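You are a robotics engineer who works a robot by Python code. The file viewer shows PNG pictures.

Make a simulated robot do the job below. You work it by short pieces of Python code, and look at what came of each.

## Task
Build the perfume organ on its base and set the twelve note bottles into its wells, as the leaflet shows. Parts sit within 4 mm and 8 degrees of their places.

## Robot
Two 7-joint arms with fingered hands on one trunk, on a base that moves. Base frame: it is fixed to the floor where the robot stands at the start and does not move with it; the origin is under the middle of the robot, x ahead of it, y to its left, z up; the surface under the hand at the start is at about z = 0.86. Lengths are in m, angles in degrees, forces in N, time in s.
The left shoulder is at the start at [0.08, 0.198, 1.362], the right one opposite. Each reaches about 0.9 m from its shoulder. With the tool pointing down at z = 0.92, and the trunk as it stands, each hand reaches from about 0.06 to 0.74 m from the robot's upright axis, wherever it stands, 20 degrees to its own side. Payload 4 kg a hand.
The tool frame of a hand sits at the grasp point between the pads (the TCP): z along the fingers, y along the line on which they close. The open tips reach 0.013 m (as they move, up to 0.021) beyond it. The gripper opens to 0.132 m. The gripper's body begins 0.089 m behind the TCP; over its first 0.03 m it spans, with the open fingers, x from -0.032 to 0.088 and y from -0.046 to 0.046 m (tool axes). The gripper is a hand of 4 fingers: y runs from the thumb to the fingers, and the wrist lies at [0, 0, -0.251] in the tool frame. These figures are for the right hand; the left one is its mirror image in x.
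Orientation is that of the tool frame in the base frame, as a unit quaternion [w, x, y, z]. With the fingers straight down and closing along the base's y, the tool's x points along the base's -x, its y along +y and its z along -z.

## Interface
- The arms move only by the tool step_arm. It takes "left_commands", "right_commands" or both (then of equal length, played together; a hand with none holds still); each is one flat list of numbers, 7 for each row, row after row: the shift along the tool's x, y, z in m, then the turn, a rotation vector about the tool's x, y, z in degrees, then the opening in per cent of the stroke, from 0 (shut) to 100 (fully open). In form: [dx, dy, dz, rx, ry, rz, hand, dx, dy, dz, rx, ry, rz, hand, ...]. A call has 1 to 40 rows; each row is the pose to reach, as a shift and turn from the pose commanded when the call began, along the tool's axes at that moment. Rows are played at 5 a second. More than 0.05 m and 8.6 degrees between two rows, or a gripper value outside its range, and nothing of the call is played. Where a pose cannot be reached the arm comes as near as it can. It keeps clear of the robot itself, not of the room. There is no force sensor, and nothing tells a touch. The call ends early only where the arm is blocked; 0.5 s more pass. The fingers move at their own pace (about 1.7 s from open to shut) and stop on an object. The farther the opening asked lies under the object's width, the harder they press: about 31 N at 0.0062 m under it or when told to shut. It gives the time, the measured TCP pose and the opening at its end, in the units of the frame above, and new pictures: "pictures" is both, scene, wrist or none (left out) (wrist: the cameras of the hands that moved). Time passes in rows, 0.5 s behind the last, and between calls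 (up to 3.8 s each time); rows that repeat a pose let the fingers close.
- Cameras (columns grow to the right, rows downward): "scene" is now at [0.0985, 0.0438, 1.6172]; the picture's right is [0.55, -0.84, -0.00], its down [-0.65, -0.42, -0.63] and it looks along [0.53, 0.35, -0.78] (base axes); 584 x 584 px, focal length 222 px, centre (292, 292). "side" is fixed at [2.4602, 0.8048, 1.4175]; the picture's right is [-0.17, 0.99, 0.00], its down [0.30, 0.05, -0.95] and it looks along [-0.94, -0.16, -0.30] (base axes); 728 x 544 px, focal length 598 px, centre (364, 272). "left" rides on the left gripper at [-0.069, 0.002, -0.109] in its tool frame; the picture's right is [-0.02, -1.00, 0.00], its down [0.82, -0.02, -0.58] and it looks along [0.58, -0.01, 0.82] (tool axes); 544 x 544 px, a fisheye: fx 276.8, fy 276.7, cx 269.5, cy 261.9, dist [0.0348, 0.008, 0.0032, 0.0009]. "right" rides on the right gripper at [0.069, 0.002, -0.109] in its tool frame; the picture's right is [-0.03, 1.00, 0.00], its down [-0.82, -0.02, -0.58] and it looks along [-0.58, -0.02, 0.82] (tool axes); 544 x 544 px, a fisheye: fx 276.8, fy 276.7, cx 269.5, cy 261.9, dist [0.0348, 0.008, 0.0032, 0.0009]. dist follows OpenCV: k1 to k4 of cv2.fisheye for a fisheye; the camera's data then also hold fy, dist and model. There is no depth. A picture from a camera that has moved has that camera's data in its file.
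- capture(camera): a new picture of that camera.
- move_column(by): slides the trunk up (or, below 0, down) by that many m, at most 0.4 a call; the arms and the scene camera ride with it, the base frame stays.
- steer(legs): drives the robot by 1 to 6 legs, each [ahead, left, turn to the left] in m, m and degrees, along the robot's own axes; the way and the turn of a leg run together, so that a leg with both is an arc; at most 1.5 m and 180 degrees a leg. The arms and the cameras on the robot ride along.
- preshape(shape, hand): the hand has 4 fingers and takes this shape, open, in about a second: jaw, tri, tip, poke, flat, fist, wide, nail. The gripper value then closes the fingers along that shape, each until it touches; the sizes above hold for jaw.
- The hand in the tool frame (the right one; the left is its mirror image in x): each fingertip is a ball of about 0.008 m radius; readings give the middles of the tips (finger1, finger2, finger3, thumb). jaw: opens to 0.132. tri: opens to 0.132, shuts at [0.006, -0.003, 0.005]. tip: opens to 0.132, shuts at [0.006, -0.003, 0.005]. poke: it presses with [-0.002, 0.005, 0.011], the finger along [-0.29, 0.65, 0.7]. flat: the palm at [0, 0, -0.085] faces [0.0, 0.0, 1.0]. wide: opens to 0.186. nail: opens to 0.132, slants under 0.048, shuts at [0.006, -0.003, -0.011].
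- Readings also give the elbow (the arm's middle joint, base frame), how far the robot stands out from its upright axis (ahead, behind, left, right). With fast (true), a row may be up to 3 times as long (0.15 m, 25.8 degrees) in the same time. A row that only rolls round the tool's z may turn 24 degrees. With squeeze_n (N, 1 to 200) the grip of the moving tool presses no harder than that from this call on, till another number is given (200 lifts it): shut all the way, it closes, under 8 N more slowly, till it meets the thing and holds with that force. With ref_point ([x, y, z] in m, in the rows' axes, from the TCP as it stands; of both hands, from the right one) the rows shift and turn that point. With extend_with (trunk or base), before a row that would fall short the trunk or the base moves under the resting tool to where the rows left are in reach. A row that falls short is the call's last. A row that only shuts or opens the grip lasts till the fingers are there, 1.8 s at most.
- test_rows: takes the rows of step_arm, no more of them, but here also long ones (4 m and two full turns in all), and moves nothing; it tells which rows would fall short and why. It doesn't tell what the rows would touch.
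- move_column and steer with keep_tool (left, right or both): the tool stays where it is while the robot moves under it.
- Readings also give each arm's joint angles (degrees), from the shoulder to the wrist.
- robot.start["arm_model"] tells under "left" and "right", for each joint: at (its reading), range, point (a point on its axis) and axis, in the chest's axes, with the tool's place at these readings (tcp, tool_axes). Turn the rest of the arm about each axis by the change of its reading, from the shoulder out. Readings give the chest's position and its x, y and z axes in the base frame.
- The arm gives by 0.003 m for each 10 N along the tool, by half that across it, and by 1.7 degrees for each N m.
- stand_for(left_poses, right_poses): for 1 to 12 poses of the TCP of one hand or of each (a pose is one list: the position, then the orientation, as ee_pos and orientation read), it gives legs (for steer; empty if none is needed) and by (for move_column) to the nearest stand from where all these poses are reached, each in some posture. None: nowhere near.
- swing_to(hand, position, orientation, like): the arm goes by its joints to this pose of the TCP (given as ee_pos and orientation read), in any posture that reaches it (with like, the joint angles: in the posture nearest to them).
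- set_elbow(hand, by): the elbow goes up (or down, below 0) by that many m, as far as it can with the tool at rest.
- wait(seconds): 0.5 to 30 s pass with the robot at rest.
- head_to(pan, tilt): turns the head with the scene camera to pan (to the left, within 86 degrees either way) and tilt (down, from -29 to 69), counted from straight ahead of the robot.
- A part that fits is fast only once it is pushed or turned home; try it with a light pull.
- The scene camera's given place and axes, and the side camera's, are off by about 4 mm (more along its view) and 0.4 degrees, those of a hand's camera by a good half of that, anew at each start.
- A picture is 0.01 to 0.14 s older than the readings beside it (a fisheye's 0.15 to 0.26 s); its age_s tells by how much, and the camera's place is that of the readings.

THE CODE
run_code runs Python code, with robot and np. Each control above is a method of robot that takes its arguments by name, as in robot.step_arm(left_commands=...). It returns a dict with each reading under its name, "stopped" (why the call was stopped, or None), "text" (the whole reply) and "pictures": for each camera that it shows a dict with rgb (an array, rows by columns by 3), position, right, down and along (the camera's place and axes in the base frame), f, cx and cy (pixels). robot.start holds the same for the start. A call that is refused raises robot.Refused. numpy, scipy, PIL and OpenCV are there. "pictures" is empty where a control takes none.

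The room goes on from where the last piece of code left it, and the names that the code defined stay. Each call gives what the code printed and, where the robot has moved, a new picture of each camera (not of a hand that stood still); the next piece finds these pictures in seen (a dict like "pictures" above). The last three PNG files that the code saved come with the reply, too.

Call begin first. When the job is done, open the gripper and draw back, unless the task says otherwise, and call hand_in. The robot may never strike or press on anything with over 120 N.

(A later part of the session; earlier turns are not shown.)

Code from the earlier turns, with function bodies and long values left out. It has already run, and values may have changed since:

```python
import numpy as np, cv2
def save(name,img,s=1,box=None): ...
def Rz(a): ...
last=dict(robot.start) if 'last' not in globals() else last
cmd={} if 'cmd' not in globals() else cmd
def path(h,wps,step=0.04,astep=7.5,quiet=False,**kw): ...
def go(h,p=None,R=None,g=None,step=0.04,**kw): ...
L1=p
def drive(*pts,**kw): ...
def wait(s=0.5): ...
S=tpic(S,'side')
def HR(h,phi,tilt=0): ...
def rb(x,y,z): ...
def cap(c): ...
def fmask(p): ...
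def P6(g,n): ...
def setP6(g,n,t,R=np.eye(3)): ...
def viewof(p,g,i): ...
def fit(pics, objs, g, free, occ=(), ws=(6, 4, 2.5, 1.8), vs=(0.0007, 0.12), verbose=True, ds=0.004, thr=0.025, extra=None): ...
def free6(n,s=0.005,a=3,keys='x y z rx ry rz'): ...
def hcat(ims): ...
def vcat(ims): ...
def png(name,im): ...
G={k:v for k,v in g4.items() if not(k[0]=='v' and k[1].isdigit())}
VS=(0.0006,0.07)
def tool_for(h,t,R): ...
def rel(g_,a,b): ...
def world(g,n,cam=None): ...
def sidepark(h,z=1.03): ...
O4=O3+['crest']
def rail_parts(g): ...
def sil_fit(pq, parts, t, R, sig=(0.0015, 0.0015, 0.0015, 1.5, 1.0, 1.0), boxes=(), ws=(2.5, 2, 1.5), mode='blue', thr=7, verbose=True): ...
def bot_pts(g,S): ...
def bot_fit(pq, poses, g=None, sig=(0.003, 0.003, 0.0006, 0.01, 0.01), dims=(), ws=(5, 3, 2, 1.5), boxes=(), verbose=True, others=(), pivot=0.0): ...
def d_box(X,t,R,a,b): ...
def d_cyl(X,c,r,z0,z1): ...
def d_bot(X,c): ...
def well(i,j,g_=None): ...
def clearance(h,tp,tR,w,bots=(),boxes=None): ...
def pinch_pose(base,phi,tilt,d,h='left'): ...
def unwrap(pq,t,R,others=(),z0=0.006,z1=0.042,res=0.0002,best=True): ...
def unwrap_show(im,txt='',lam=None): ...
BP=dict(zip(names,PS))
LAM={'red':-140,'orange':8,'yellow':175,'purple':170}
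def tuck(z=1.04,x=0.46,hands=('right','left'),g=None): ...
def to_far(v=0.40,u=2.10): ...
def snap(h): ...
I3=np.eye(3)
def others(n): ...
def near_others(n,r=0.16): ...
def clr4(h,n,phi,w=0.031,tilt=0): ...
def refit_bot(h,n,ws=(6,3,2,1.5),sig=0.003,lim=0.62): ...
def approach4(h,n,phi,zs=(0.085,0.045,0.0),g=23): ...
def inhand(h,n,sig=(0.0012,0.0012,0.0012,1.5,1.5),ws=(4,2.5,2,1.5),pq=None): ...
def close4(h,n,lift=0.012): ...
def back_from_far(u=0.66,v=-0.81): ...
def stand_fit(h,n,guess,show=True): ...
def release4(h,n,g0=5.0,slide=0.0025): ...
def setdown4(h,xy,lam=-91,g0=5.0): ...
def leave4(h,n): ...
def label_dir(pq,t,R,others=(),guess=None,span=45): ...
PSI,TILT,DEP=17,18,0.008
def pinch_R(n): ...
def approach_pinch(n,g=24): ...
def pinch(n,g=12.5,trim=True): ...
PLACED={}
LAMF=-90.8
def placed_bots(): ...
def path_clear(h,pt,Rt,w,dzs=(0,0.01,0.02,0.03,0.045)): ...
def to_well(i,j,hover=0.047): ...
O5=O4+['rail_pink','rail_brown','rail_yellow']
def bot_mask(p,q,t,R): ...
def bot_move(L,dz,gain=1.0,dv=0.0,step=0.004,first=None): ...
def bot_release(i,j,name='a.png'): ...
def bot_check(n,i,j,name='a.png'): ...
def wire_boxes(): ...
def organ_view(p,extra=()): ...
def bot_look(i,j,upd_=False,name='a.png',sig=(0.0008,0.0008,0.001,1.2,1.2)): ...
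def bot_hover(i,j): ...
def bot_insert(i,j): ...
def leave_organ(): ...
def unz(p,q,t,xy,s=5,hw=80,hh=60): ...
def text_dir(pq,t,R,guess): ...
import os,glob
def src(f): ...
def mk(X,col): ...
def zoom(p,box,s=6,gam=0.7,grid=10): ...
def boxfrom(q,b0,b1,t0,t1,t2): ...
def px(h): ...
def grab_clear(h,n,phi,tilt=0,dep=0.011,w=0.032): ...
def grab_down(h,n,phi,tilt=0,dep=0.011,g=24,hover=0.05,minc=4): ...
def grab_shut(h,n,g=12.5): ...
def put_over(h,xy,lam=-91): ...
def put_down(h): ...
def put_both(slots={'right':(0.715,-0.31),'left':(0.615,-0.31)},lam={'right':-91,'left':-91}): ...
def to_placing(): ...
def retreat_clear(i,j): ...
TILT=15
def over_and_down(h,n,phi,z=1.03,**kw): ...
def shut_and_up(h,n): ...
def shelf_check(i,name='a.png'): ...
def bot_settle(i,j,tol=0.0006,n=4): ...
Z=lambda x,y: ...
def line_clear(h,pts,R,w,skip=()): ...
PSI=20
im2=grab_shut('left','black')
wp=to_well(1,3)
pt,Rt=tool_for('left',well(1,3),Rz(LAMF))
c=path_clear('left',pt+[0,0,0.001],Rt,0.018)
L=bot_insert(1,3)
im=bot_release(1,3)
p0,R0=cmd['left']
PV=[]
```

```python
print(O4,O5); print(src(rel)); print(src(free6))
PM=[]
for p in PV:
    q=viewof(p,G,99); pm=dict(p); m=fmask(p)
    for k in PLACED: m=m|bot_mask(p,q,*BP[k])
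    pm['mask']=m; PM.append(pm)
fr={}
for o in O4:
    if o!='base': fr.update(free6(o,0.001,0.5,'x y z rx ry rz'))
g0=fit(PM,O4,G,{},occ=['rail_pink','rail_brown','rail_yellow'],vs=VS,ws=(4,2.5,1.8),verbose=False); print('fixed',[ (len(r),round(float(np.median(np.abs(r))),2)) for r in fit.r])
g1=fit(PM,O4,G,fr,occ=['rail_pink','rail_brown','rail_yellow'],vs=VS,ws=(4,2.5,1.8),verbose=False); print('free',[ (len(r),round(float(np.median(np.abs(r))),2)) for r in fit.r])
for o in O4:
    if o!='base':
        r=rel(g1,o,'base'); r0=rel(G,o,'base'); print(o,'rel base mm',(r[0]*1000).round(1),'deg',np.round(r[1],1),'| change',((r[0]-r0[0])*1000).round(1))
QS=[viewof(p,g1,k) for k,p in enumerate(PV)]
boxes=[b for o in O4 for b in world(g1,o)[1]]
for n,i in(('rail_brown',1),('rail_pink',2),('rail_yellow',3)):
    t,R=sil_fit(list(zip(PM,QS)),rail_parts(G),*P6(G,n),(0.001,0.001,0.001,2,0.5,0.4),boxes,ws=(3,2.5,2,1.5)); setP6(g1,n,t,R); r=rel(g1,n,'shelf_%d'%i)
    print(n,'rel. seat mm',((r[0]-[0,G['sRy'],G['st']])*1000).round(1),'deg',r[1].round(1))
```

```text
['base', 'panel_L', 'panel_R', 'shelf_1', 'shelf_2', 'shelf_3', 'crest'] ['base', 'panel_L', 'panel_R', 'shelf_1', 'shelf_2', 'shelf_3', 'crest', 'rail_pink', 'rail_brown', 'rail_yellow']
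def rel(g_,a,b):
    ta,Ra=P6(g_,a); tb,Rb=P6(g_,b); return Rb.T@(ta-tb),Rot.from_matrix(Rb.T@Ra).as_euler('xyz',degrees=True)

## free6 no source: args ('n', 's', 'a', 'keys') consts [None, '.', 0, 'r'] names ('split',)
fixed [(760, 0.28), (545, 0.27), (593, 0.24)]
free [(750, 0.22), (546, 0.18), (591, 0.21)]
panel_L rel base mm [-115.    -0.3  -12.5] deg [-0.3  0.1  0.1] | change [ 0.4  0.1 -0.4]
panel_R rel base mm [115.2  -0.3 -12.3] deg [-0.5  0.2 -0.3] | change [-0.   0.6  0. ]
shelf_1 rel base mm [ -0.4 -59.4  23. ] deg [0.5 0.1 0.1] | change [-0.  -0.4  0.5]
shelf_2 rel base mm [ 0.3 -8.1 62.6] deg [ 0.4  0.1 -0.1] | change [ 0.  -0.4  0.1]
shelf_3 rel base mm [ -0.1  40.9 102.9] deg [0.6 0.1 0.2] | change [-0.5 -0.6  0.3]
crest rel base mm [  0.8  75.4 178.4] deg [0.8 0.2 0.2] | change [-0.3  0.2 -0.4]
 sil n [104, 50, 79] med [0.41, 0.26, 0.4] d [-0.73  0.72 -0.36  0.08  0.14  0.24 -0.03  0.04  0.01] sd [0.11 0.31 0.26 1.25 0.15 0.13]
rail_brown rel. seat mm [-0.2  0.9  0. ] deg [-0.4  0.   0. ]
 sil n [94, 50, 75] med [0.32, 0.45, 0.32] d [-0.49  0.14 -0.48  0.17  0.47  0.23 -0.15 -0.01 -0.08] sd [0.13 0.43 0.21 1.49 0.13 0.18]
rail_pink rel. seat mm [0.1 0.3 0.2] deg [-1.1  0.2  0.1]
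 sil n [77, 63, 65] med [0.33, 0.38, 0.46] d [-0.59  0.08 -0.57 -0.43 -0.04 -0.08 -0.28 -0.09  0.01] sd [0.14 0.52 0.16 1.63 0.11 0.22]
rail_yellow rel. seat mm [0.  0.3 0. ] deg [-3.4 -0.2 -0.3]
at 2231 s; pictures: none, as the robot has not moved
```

```python
g2=dict(G); g2.update({k:v for k,v in g1.items() if k in G})
boxes=[b for o in O5 for b in world(g1,o)[1]]+wire_boxes(); PQ=list(zip(PV,QS)); rows={1:[],2:[],3:[]}
for n,(i,j) in sorted(PLACED.items(),key=lambda kv:(-kv[1][0],kv[1][1])):
    W=well(i,j,g1)+[0,0,0.001]; oth=[(well(*PLACED[m],g1)+[0,0,0.001],I3) for m in PLACED if m!=n]
    gg,PS=bot_fit(PQ,[(W,I3)],sig=(0.001,0.001,0.002,2,2),ws=(3,2,1.5),boxes=boxes,verbose=False,others=oth,pivot=0.05); t,R=PS[0]
    print('%-7s'%n,(i,j),'off mm',((t-W)*1000).round(1),'tilt',np.degrees(R[:2,2]).round(1),bot_fit.q)
    im,ok=unwrap([PQ[1 if j<2 else 2],PQ[0]],W,I3,others=oth); rows[i].append(unwrap_show(im,n,LAMF)[:,:480])
png('a.png',vcat([hcat(rows[i]) for i in(3,2,1)]))
```

```text
yellow  (3, 0) off mm [-0.3  1.6 -0. ] tilt [ 0.1 -0.6] (271, 0.32, 0.85)
green   (3, 1) off mm [-0.7  1.7 -0.2] tilt [-0. -1.] (257, 0.54, 0.7)
white   (3, 2) off mm [-0.6  1.7  0.2] tilt [ 0.3 -0.9] (264, 0.26, 0.9)
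orange  (3, 3) off mm [1.2 1.9 0.2] tilt [-0.2 -1.6] (276, 0.3, 0.86)
purple  (2, 0) off mm [ 0.3 -0.2 -0.3] tilt [0.3 0.6] (319, 0.55, 0.66)
pink    (2, 1) off mm [-0.2  0.8  0.3] tilt [0.2 0.3] (307, 0.32, 0.88)
blue    (2, 2) off mm [ 0.4 -0.4 -0.1] tilt [-0.5  0.6] (300, 0.52, 0.73)
red     (2, 3) off mm [ 0.5 -0.1 -0.4] tilt [-0.1  0.8] (304, 0.54, 0.69)
teal    (1, 0) off mm [-0.3 -1.3 -0.5] tilt [-0.4  1.8] (352, 0.42, 0.78)
brown   (1, 1) off mm [-0.8 -1.  -0.4] tilt [0.1 0.5] (318, 0.44, 0.71)
grey    (1, 2) off mm [-0.2  0.2 -0.3] tilt [-0.2  0.8] (310, 0.35, 0.81)
black   (1, 3) off mm [-0.1 -0.9 -0.7] tilt [0.1 1.3] (296, 0.45, 0.78)
at 2231 s; pictures: a.png
```

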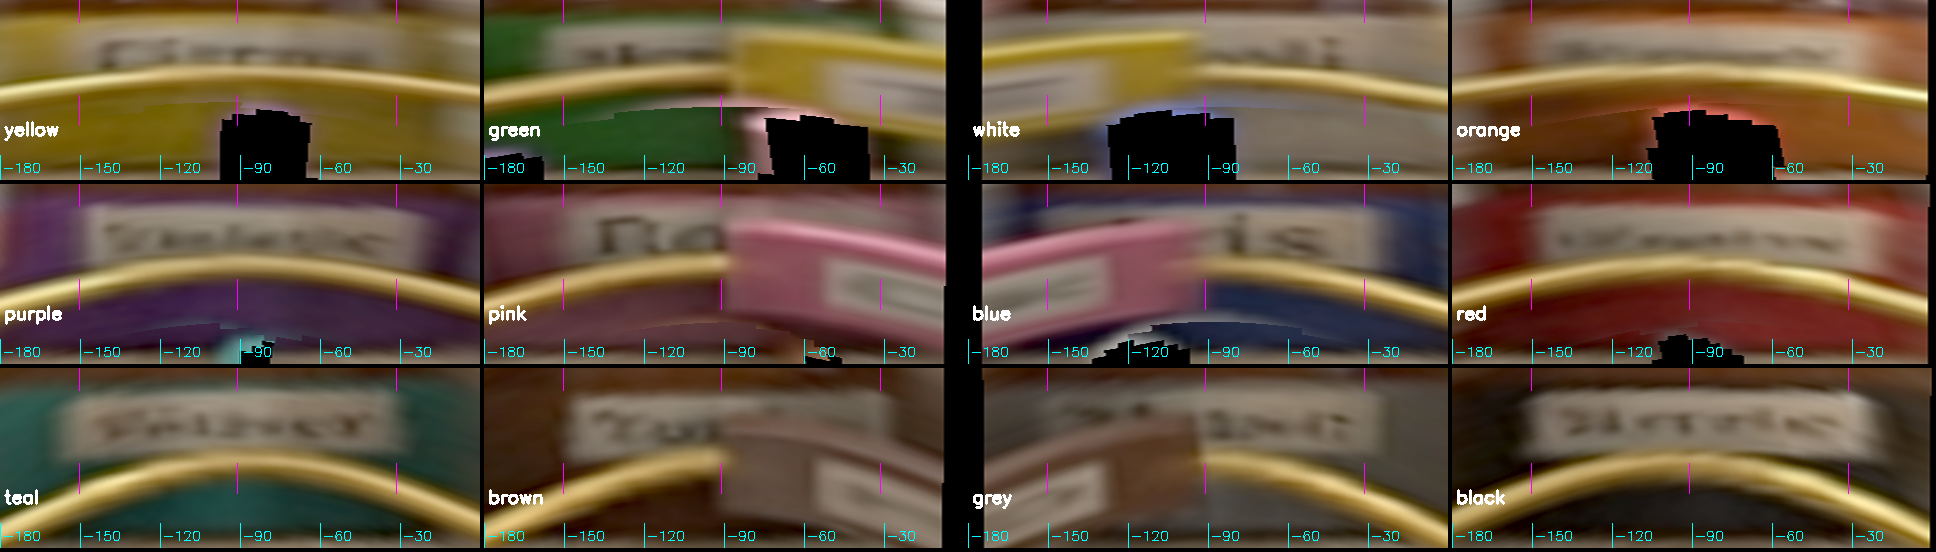

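```python
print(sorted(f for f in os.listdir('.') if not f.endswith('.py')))
cands=[]
for k,v in list(globals().items()):
    if isinstance(v,dict) and 'rgb' in v and 'position' in v:
        try:
            d=np.array([0.78,0.46,1.0])-v['position']; cands.append((round(float(np.linalg.norm(d)),2),k,v.get('cam'),round(float(d@v['along']/np.linalg.norm(d)),2)))
        except Exception as e: pass
print(sorted(cands)[:12]); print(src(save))
```

```text
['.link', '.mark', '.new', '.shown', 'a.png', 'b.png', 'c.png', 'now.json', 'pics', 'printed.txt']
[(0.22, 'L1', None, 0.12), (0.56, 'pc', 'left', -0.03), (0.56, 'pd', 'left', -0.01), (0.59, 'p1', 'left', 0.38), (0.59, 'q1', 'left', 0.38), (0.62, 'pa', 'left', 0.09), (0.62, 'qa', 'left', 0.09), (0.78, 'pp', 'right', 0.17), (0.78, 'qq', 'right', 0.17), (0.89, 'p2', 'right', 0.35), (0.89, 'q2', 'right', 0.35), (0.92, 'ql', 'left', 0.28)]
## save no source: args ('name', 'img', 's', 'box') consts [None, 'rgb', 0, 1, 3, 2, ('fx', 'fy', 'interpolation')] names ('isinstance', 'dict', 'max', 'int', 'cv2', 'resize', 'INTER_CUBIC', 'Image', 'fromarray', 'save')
at 2231 s; pictures: none, as the robot has not moved
```

```python
print(sorted(os.listdir('pics'))[:40], len(os.listdir('pics')))
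print(L1['position'],L1['along'],L1['rgb'].shape)
png('a.png',cv2.resize(np.ascontiguousarray(L1['rgb'][::-1,::-1]),None,fx=2.5,fy=2.5,interpolation=cv2.INTER_CUBIC))
```

```text
['000_left.json', '000_left.png', '000_right.json', '000_right.png', '000_scene.json', '000_scene.png', '000_side.json', '000_side.png', '001_left.json', '001_left.png', '001_right.json', '001_right.png', '001_scene.json', '001_scene.png', '001_side.json', '001_side.png', '004_left.json', '004_left.png', '004_right.json', '004_right.png', '004_scene.json', '004_scene.png', '004_side.json', '004_side.png', '006_left.json', '006_left.png', '006_right.json', '006_right.png', '006_scene.json', '006_scene.png', '006_side.json', '006_side.png', '009_left.json', '009_left.png', '010_left.json', '010_left.png', '010_right.json', '010_right.png', '010_scene.json', '010_scene.png'] 3306
[0.6017 0.4094 1.1185] [-0.3286  0.8827 -0.3357] (544, 544, 3)
at 2231 s; pictures: a.png
```

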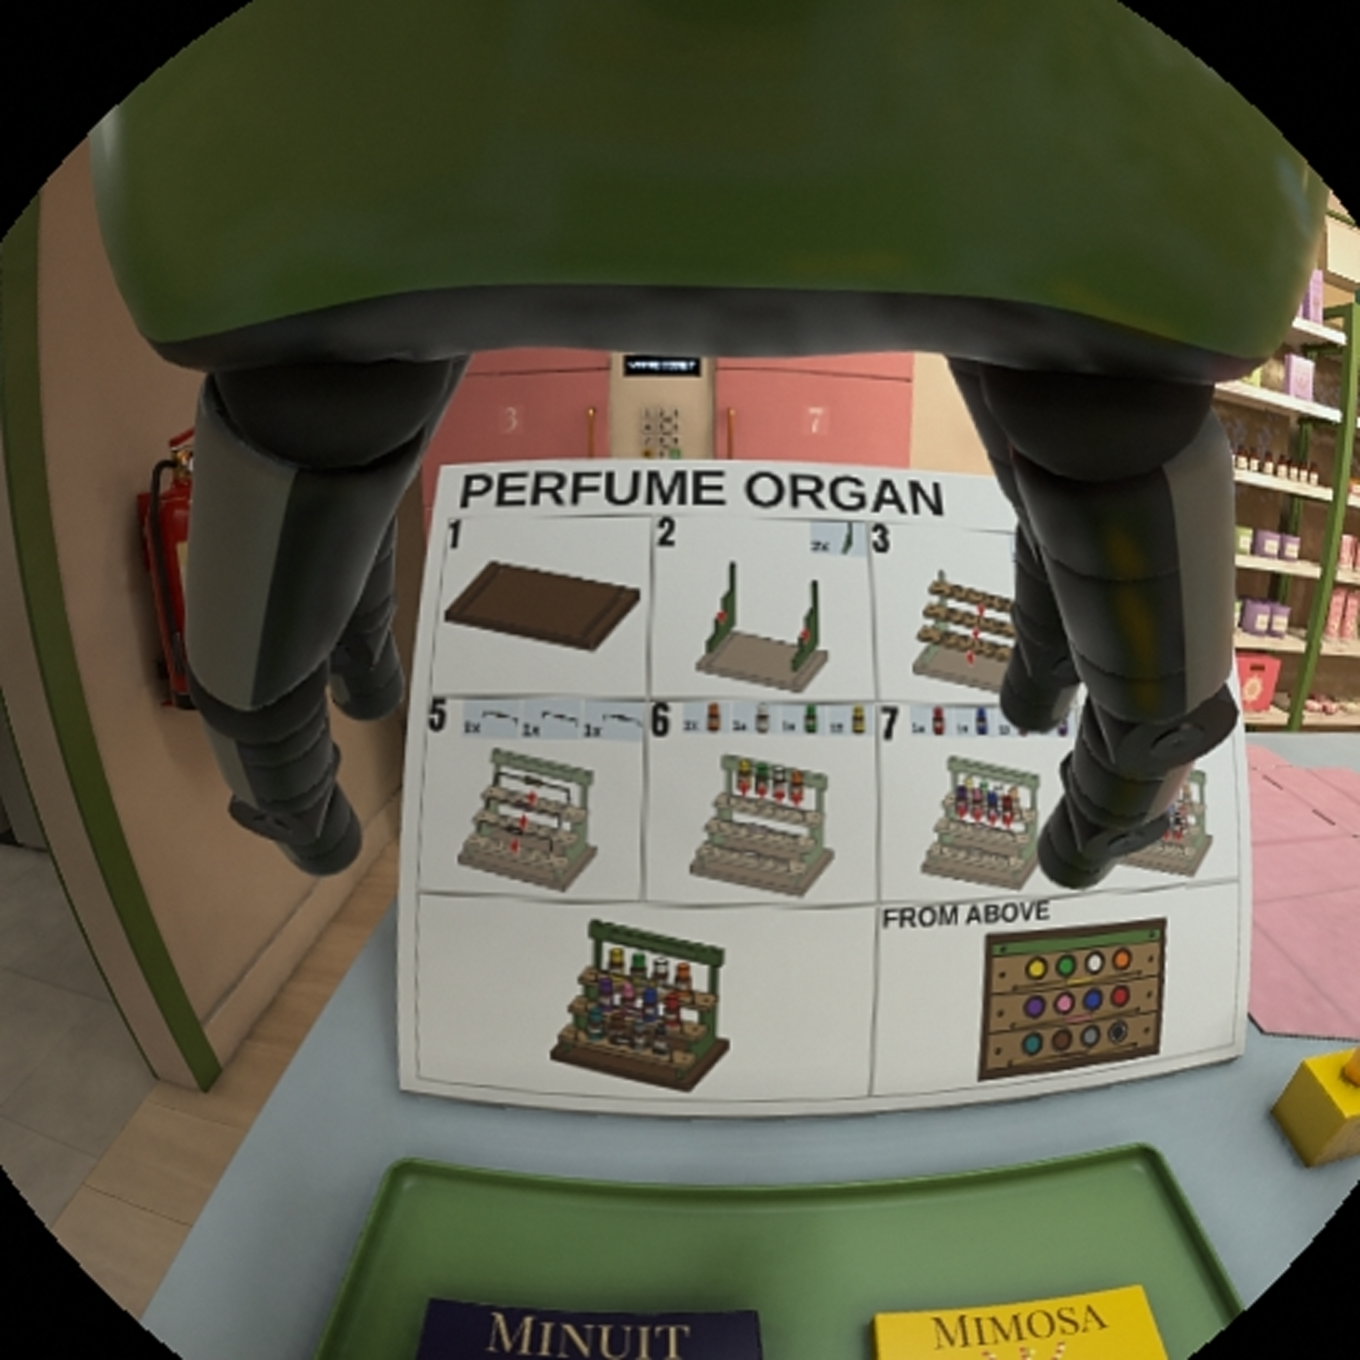

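```python
go('left',rb(0.45,0.22,1.05),HR('left',100,5),quiet=True); sidepark('left'); go('right',g=100,quiet=True); wait()
sd=cap('side'); s0=S['rgb'] if isinstance(S,dict) else S
a=s0[180:460,60:728]; b=sd['rgb'][180:460,60:728]
fa=cv2.GaussianBlur(a,(0,0),1).astype(float); fb=cv2.GaussianBlur(b,(0,0),1).astype(float); fb*=np.median(fa,axis=(0,1))/np.median(fb,axis=(0,1))
d=np.clip(np.abs(fa-fb).max(2)*4,0,255).astype(np.uint8)
png('a.png',cv2.resize(vcat([a,b,np.dstack([d]*3)]),None,fx=1.8,fy=1.8,interpolation=cv2.INTER_CUBIC))
sc=cap('scene'); png('b.png',zoom(sc,(185,150,475,365),4,0.9,50))
print(last['left_grip_width'],last['right_grip_width'],cmd['left'][0],cmd['right'][0])
```

```text
0.1317 0.132 [ 0.5686 -0.7097  1.03  ] [ 1.6304 -0.712   1.052 ]
at 2239 s; pictures: scene, right, left, side, a.png, b.png
```

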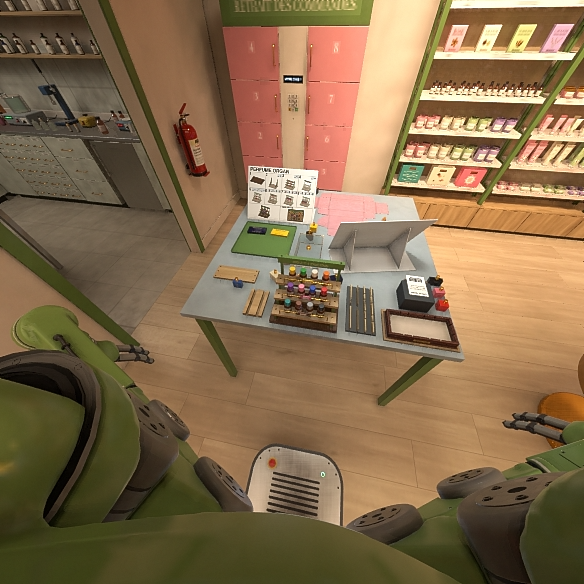

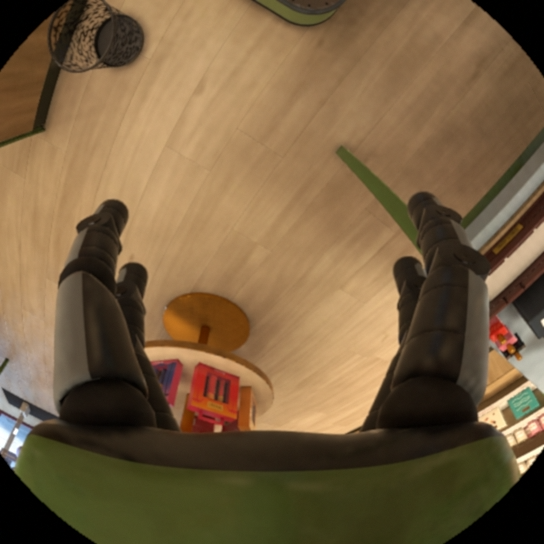

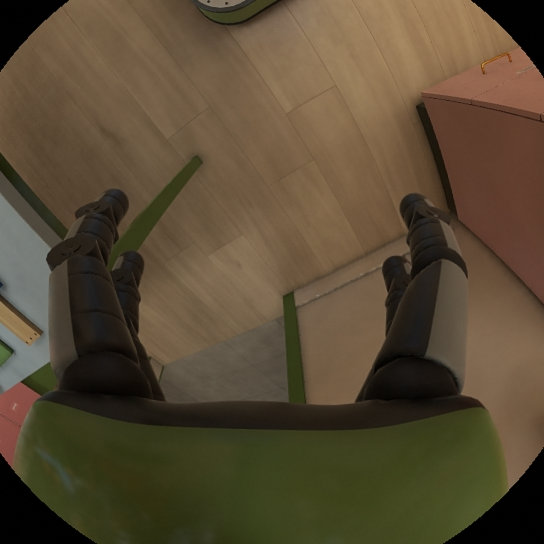

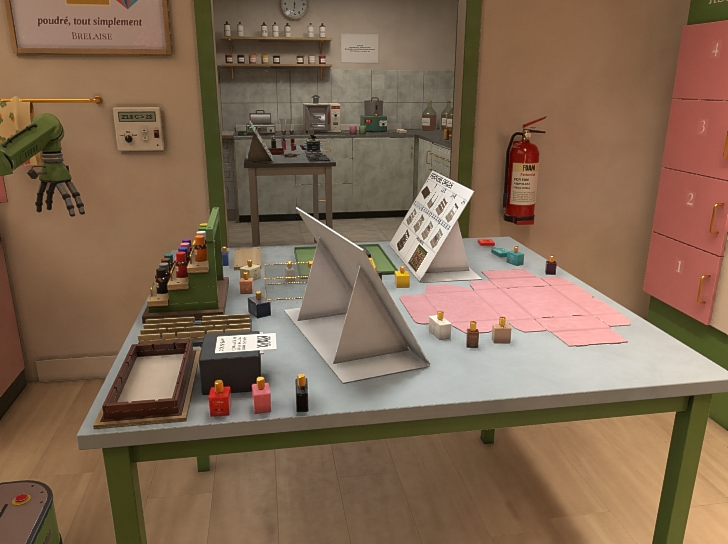

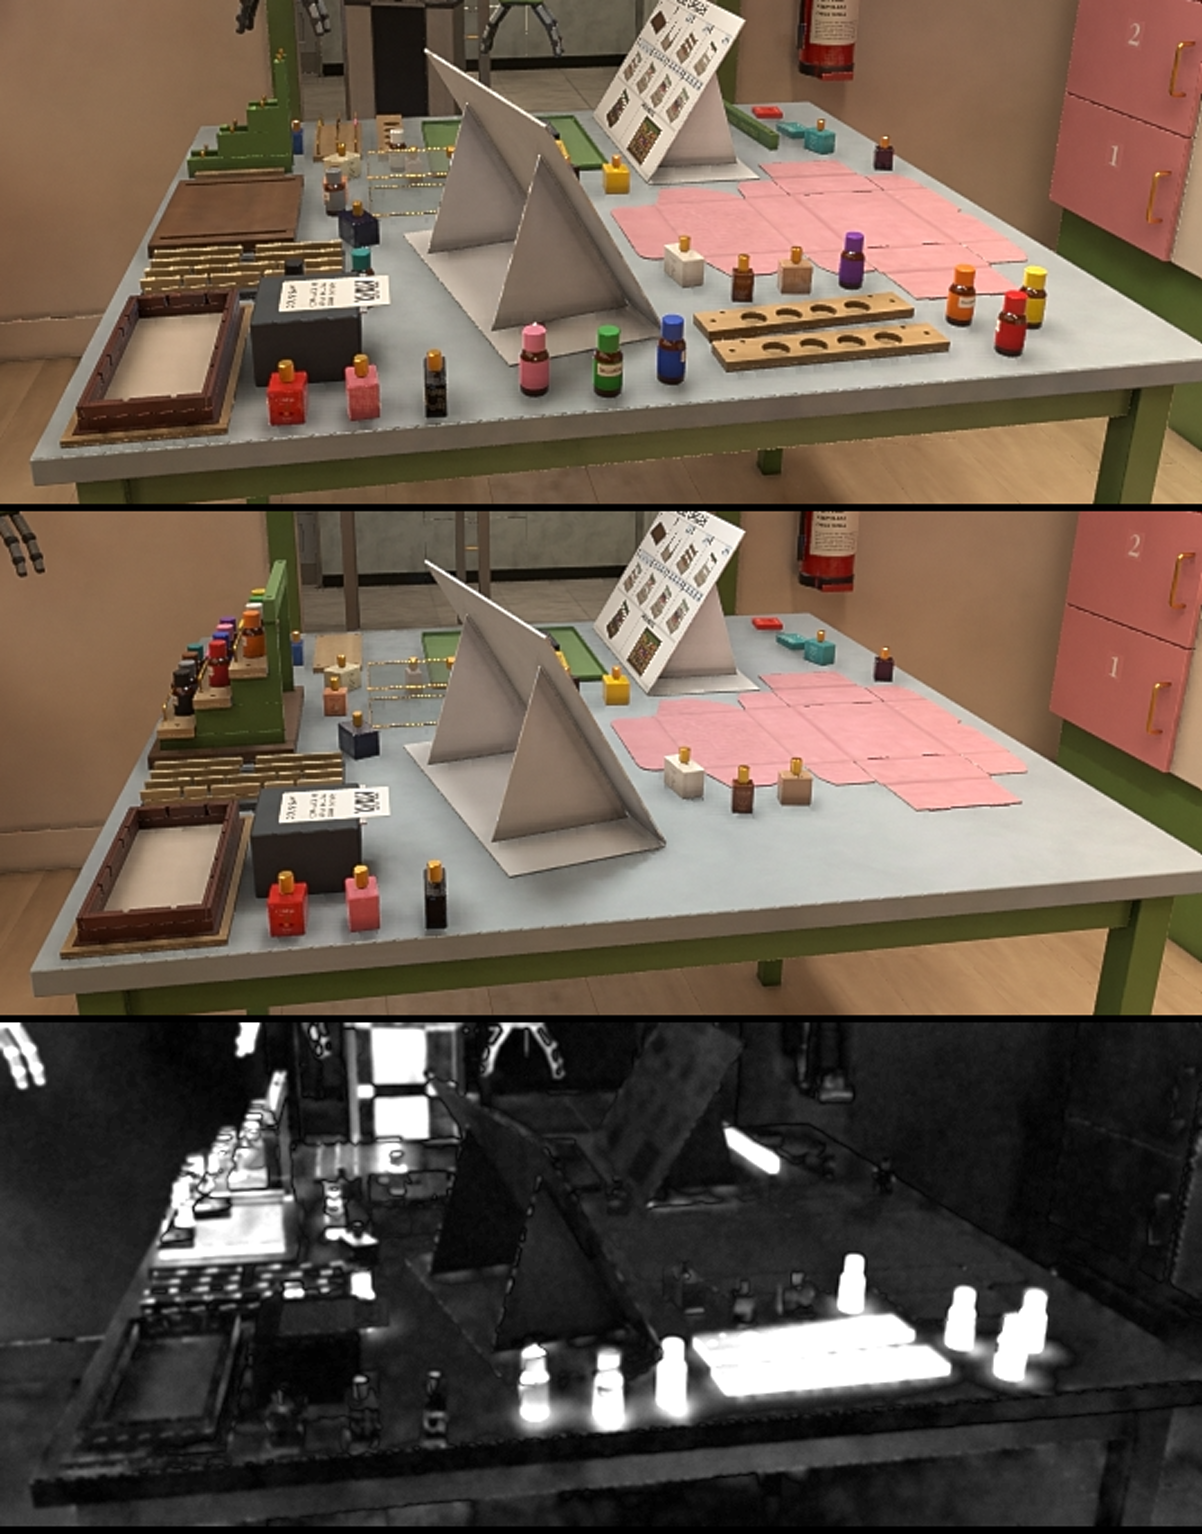

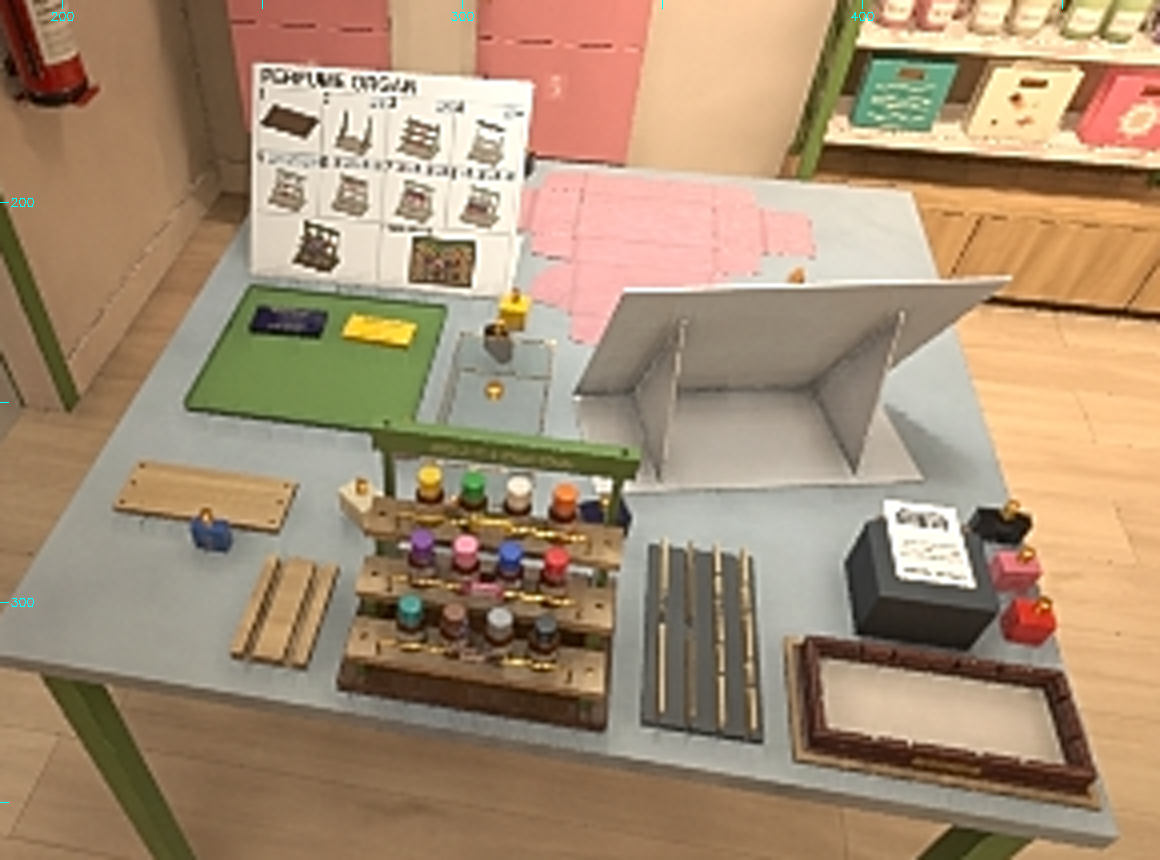

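Request:
hand_in()

```text
Handed in.
```

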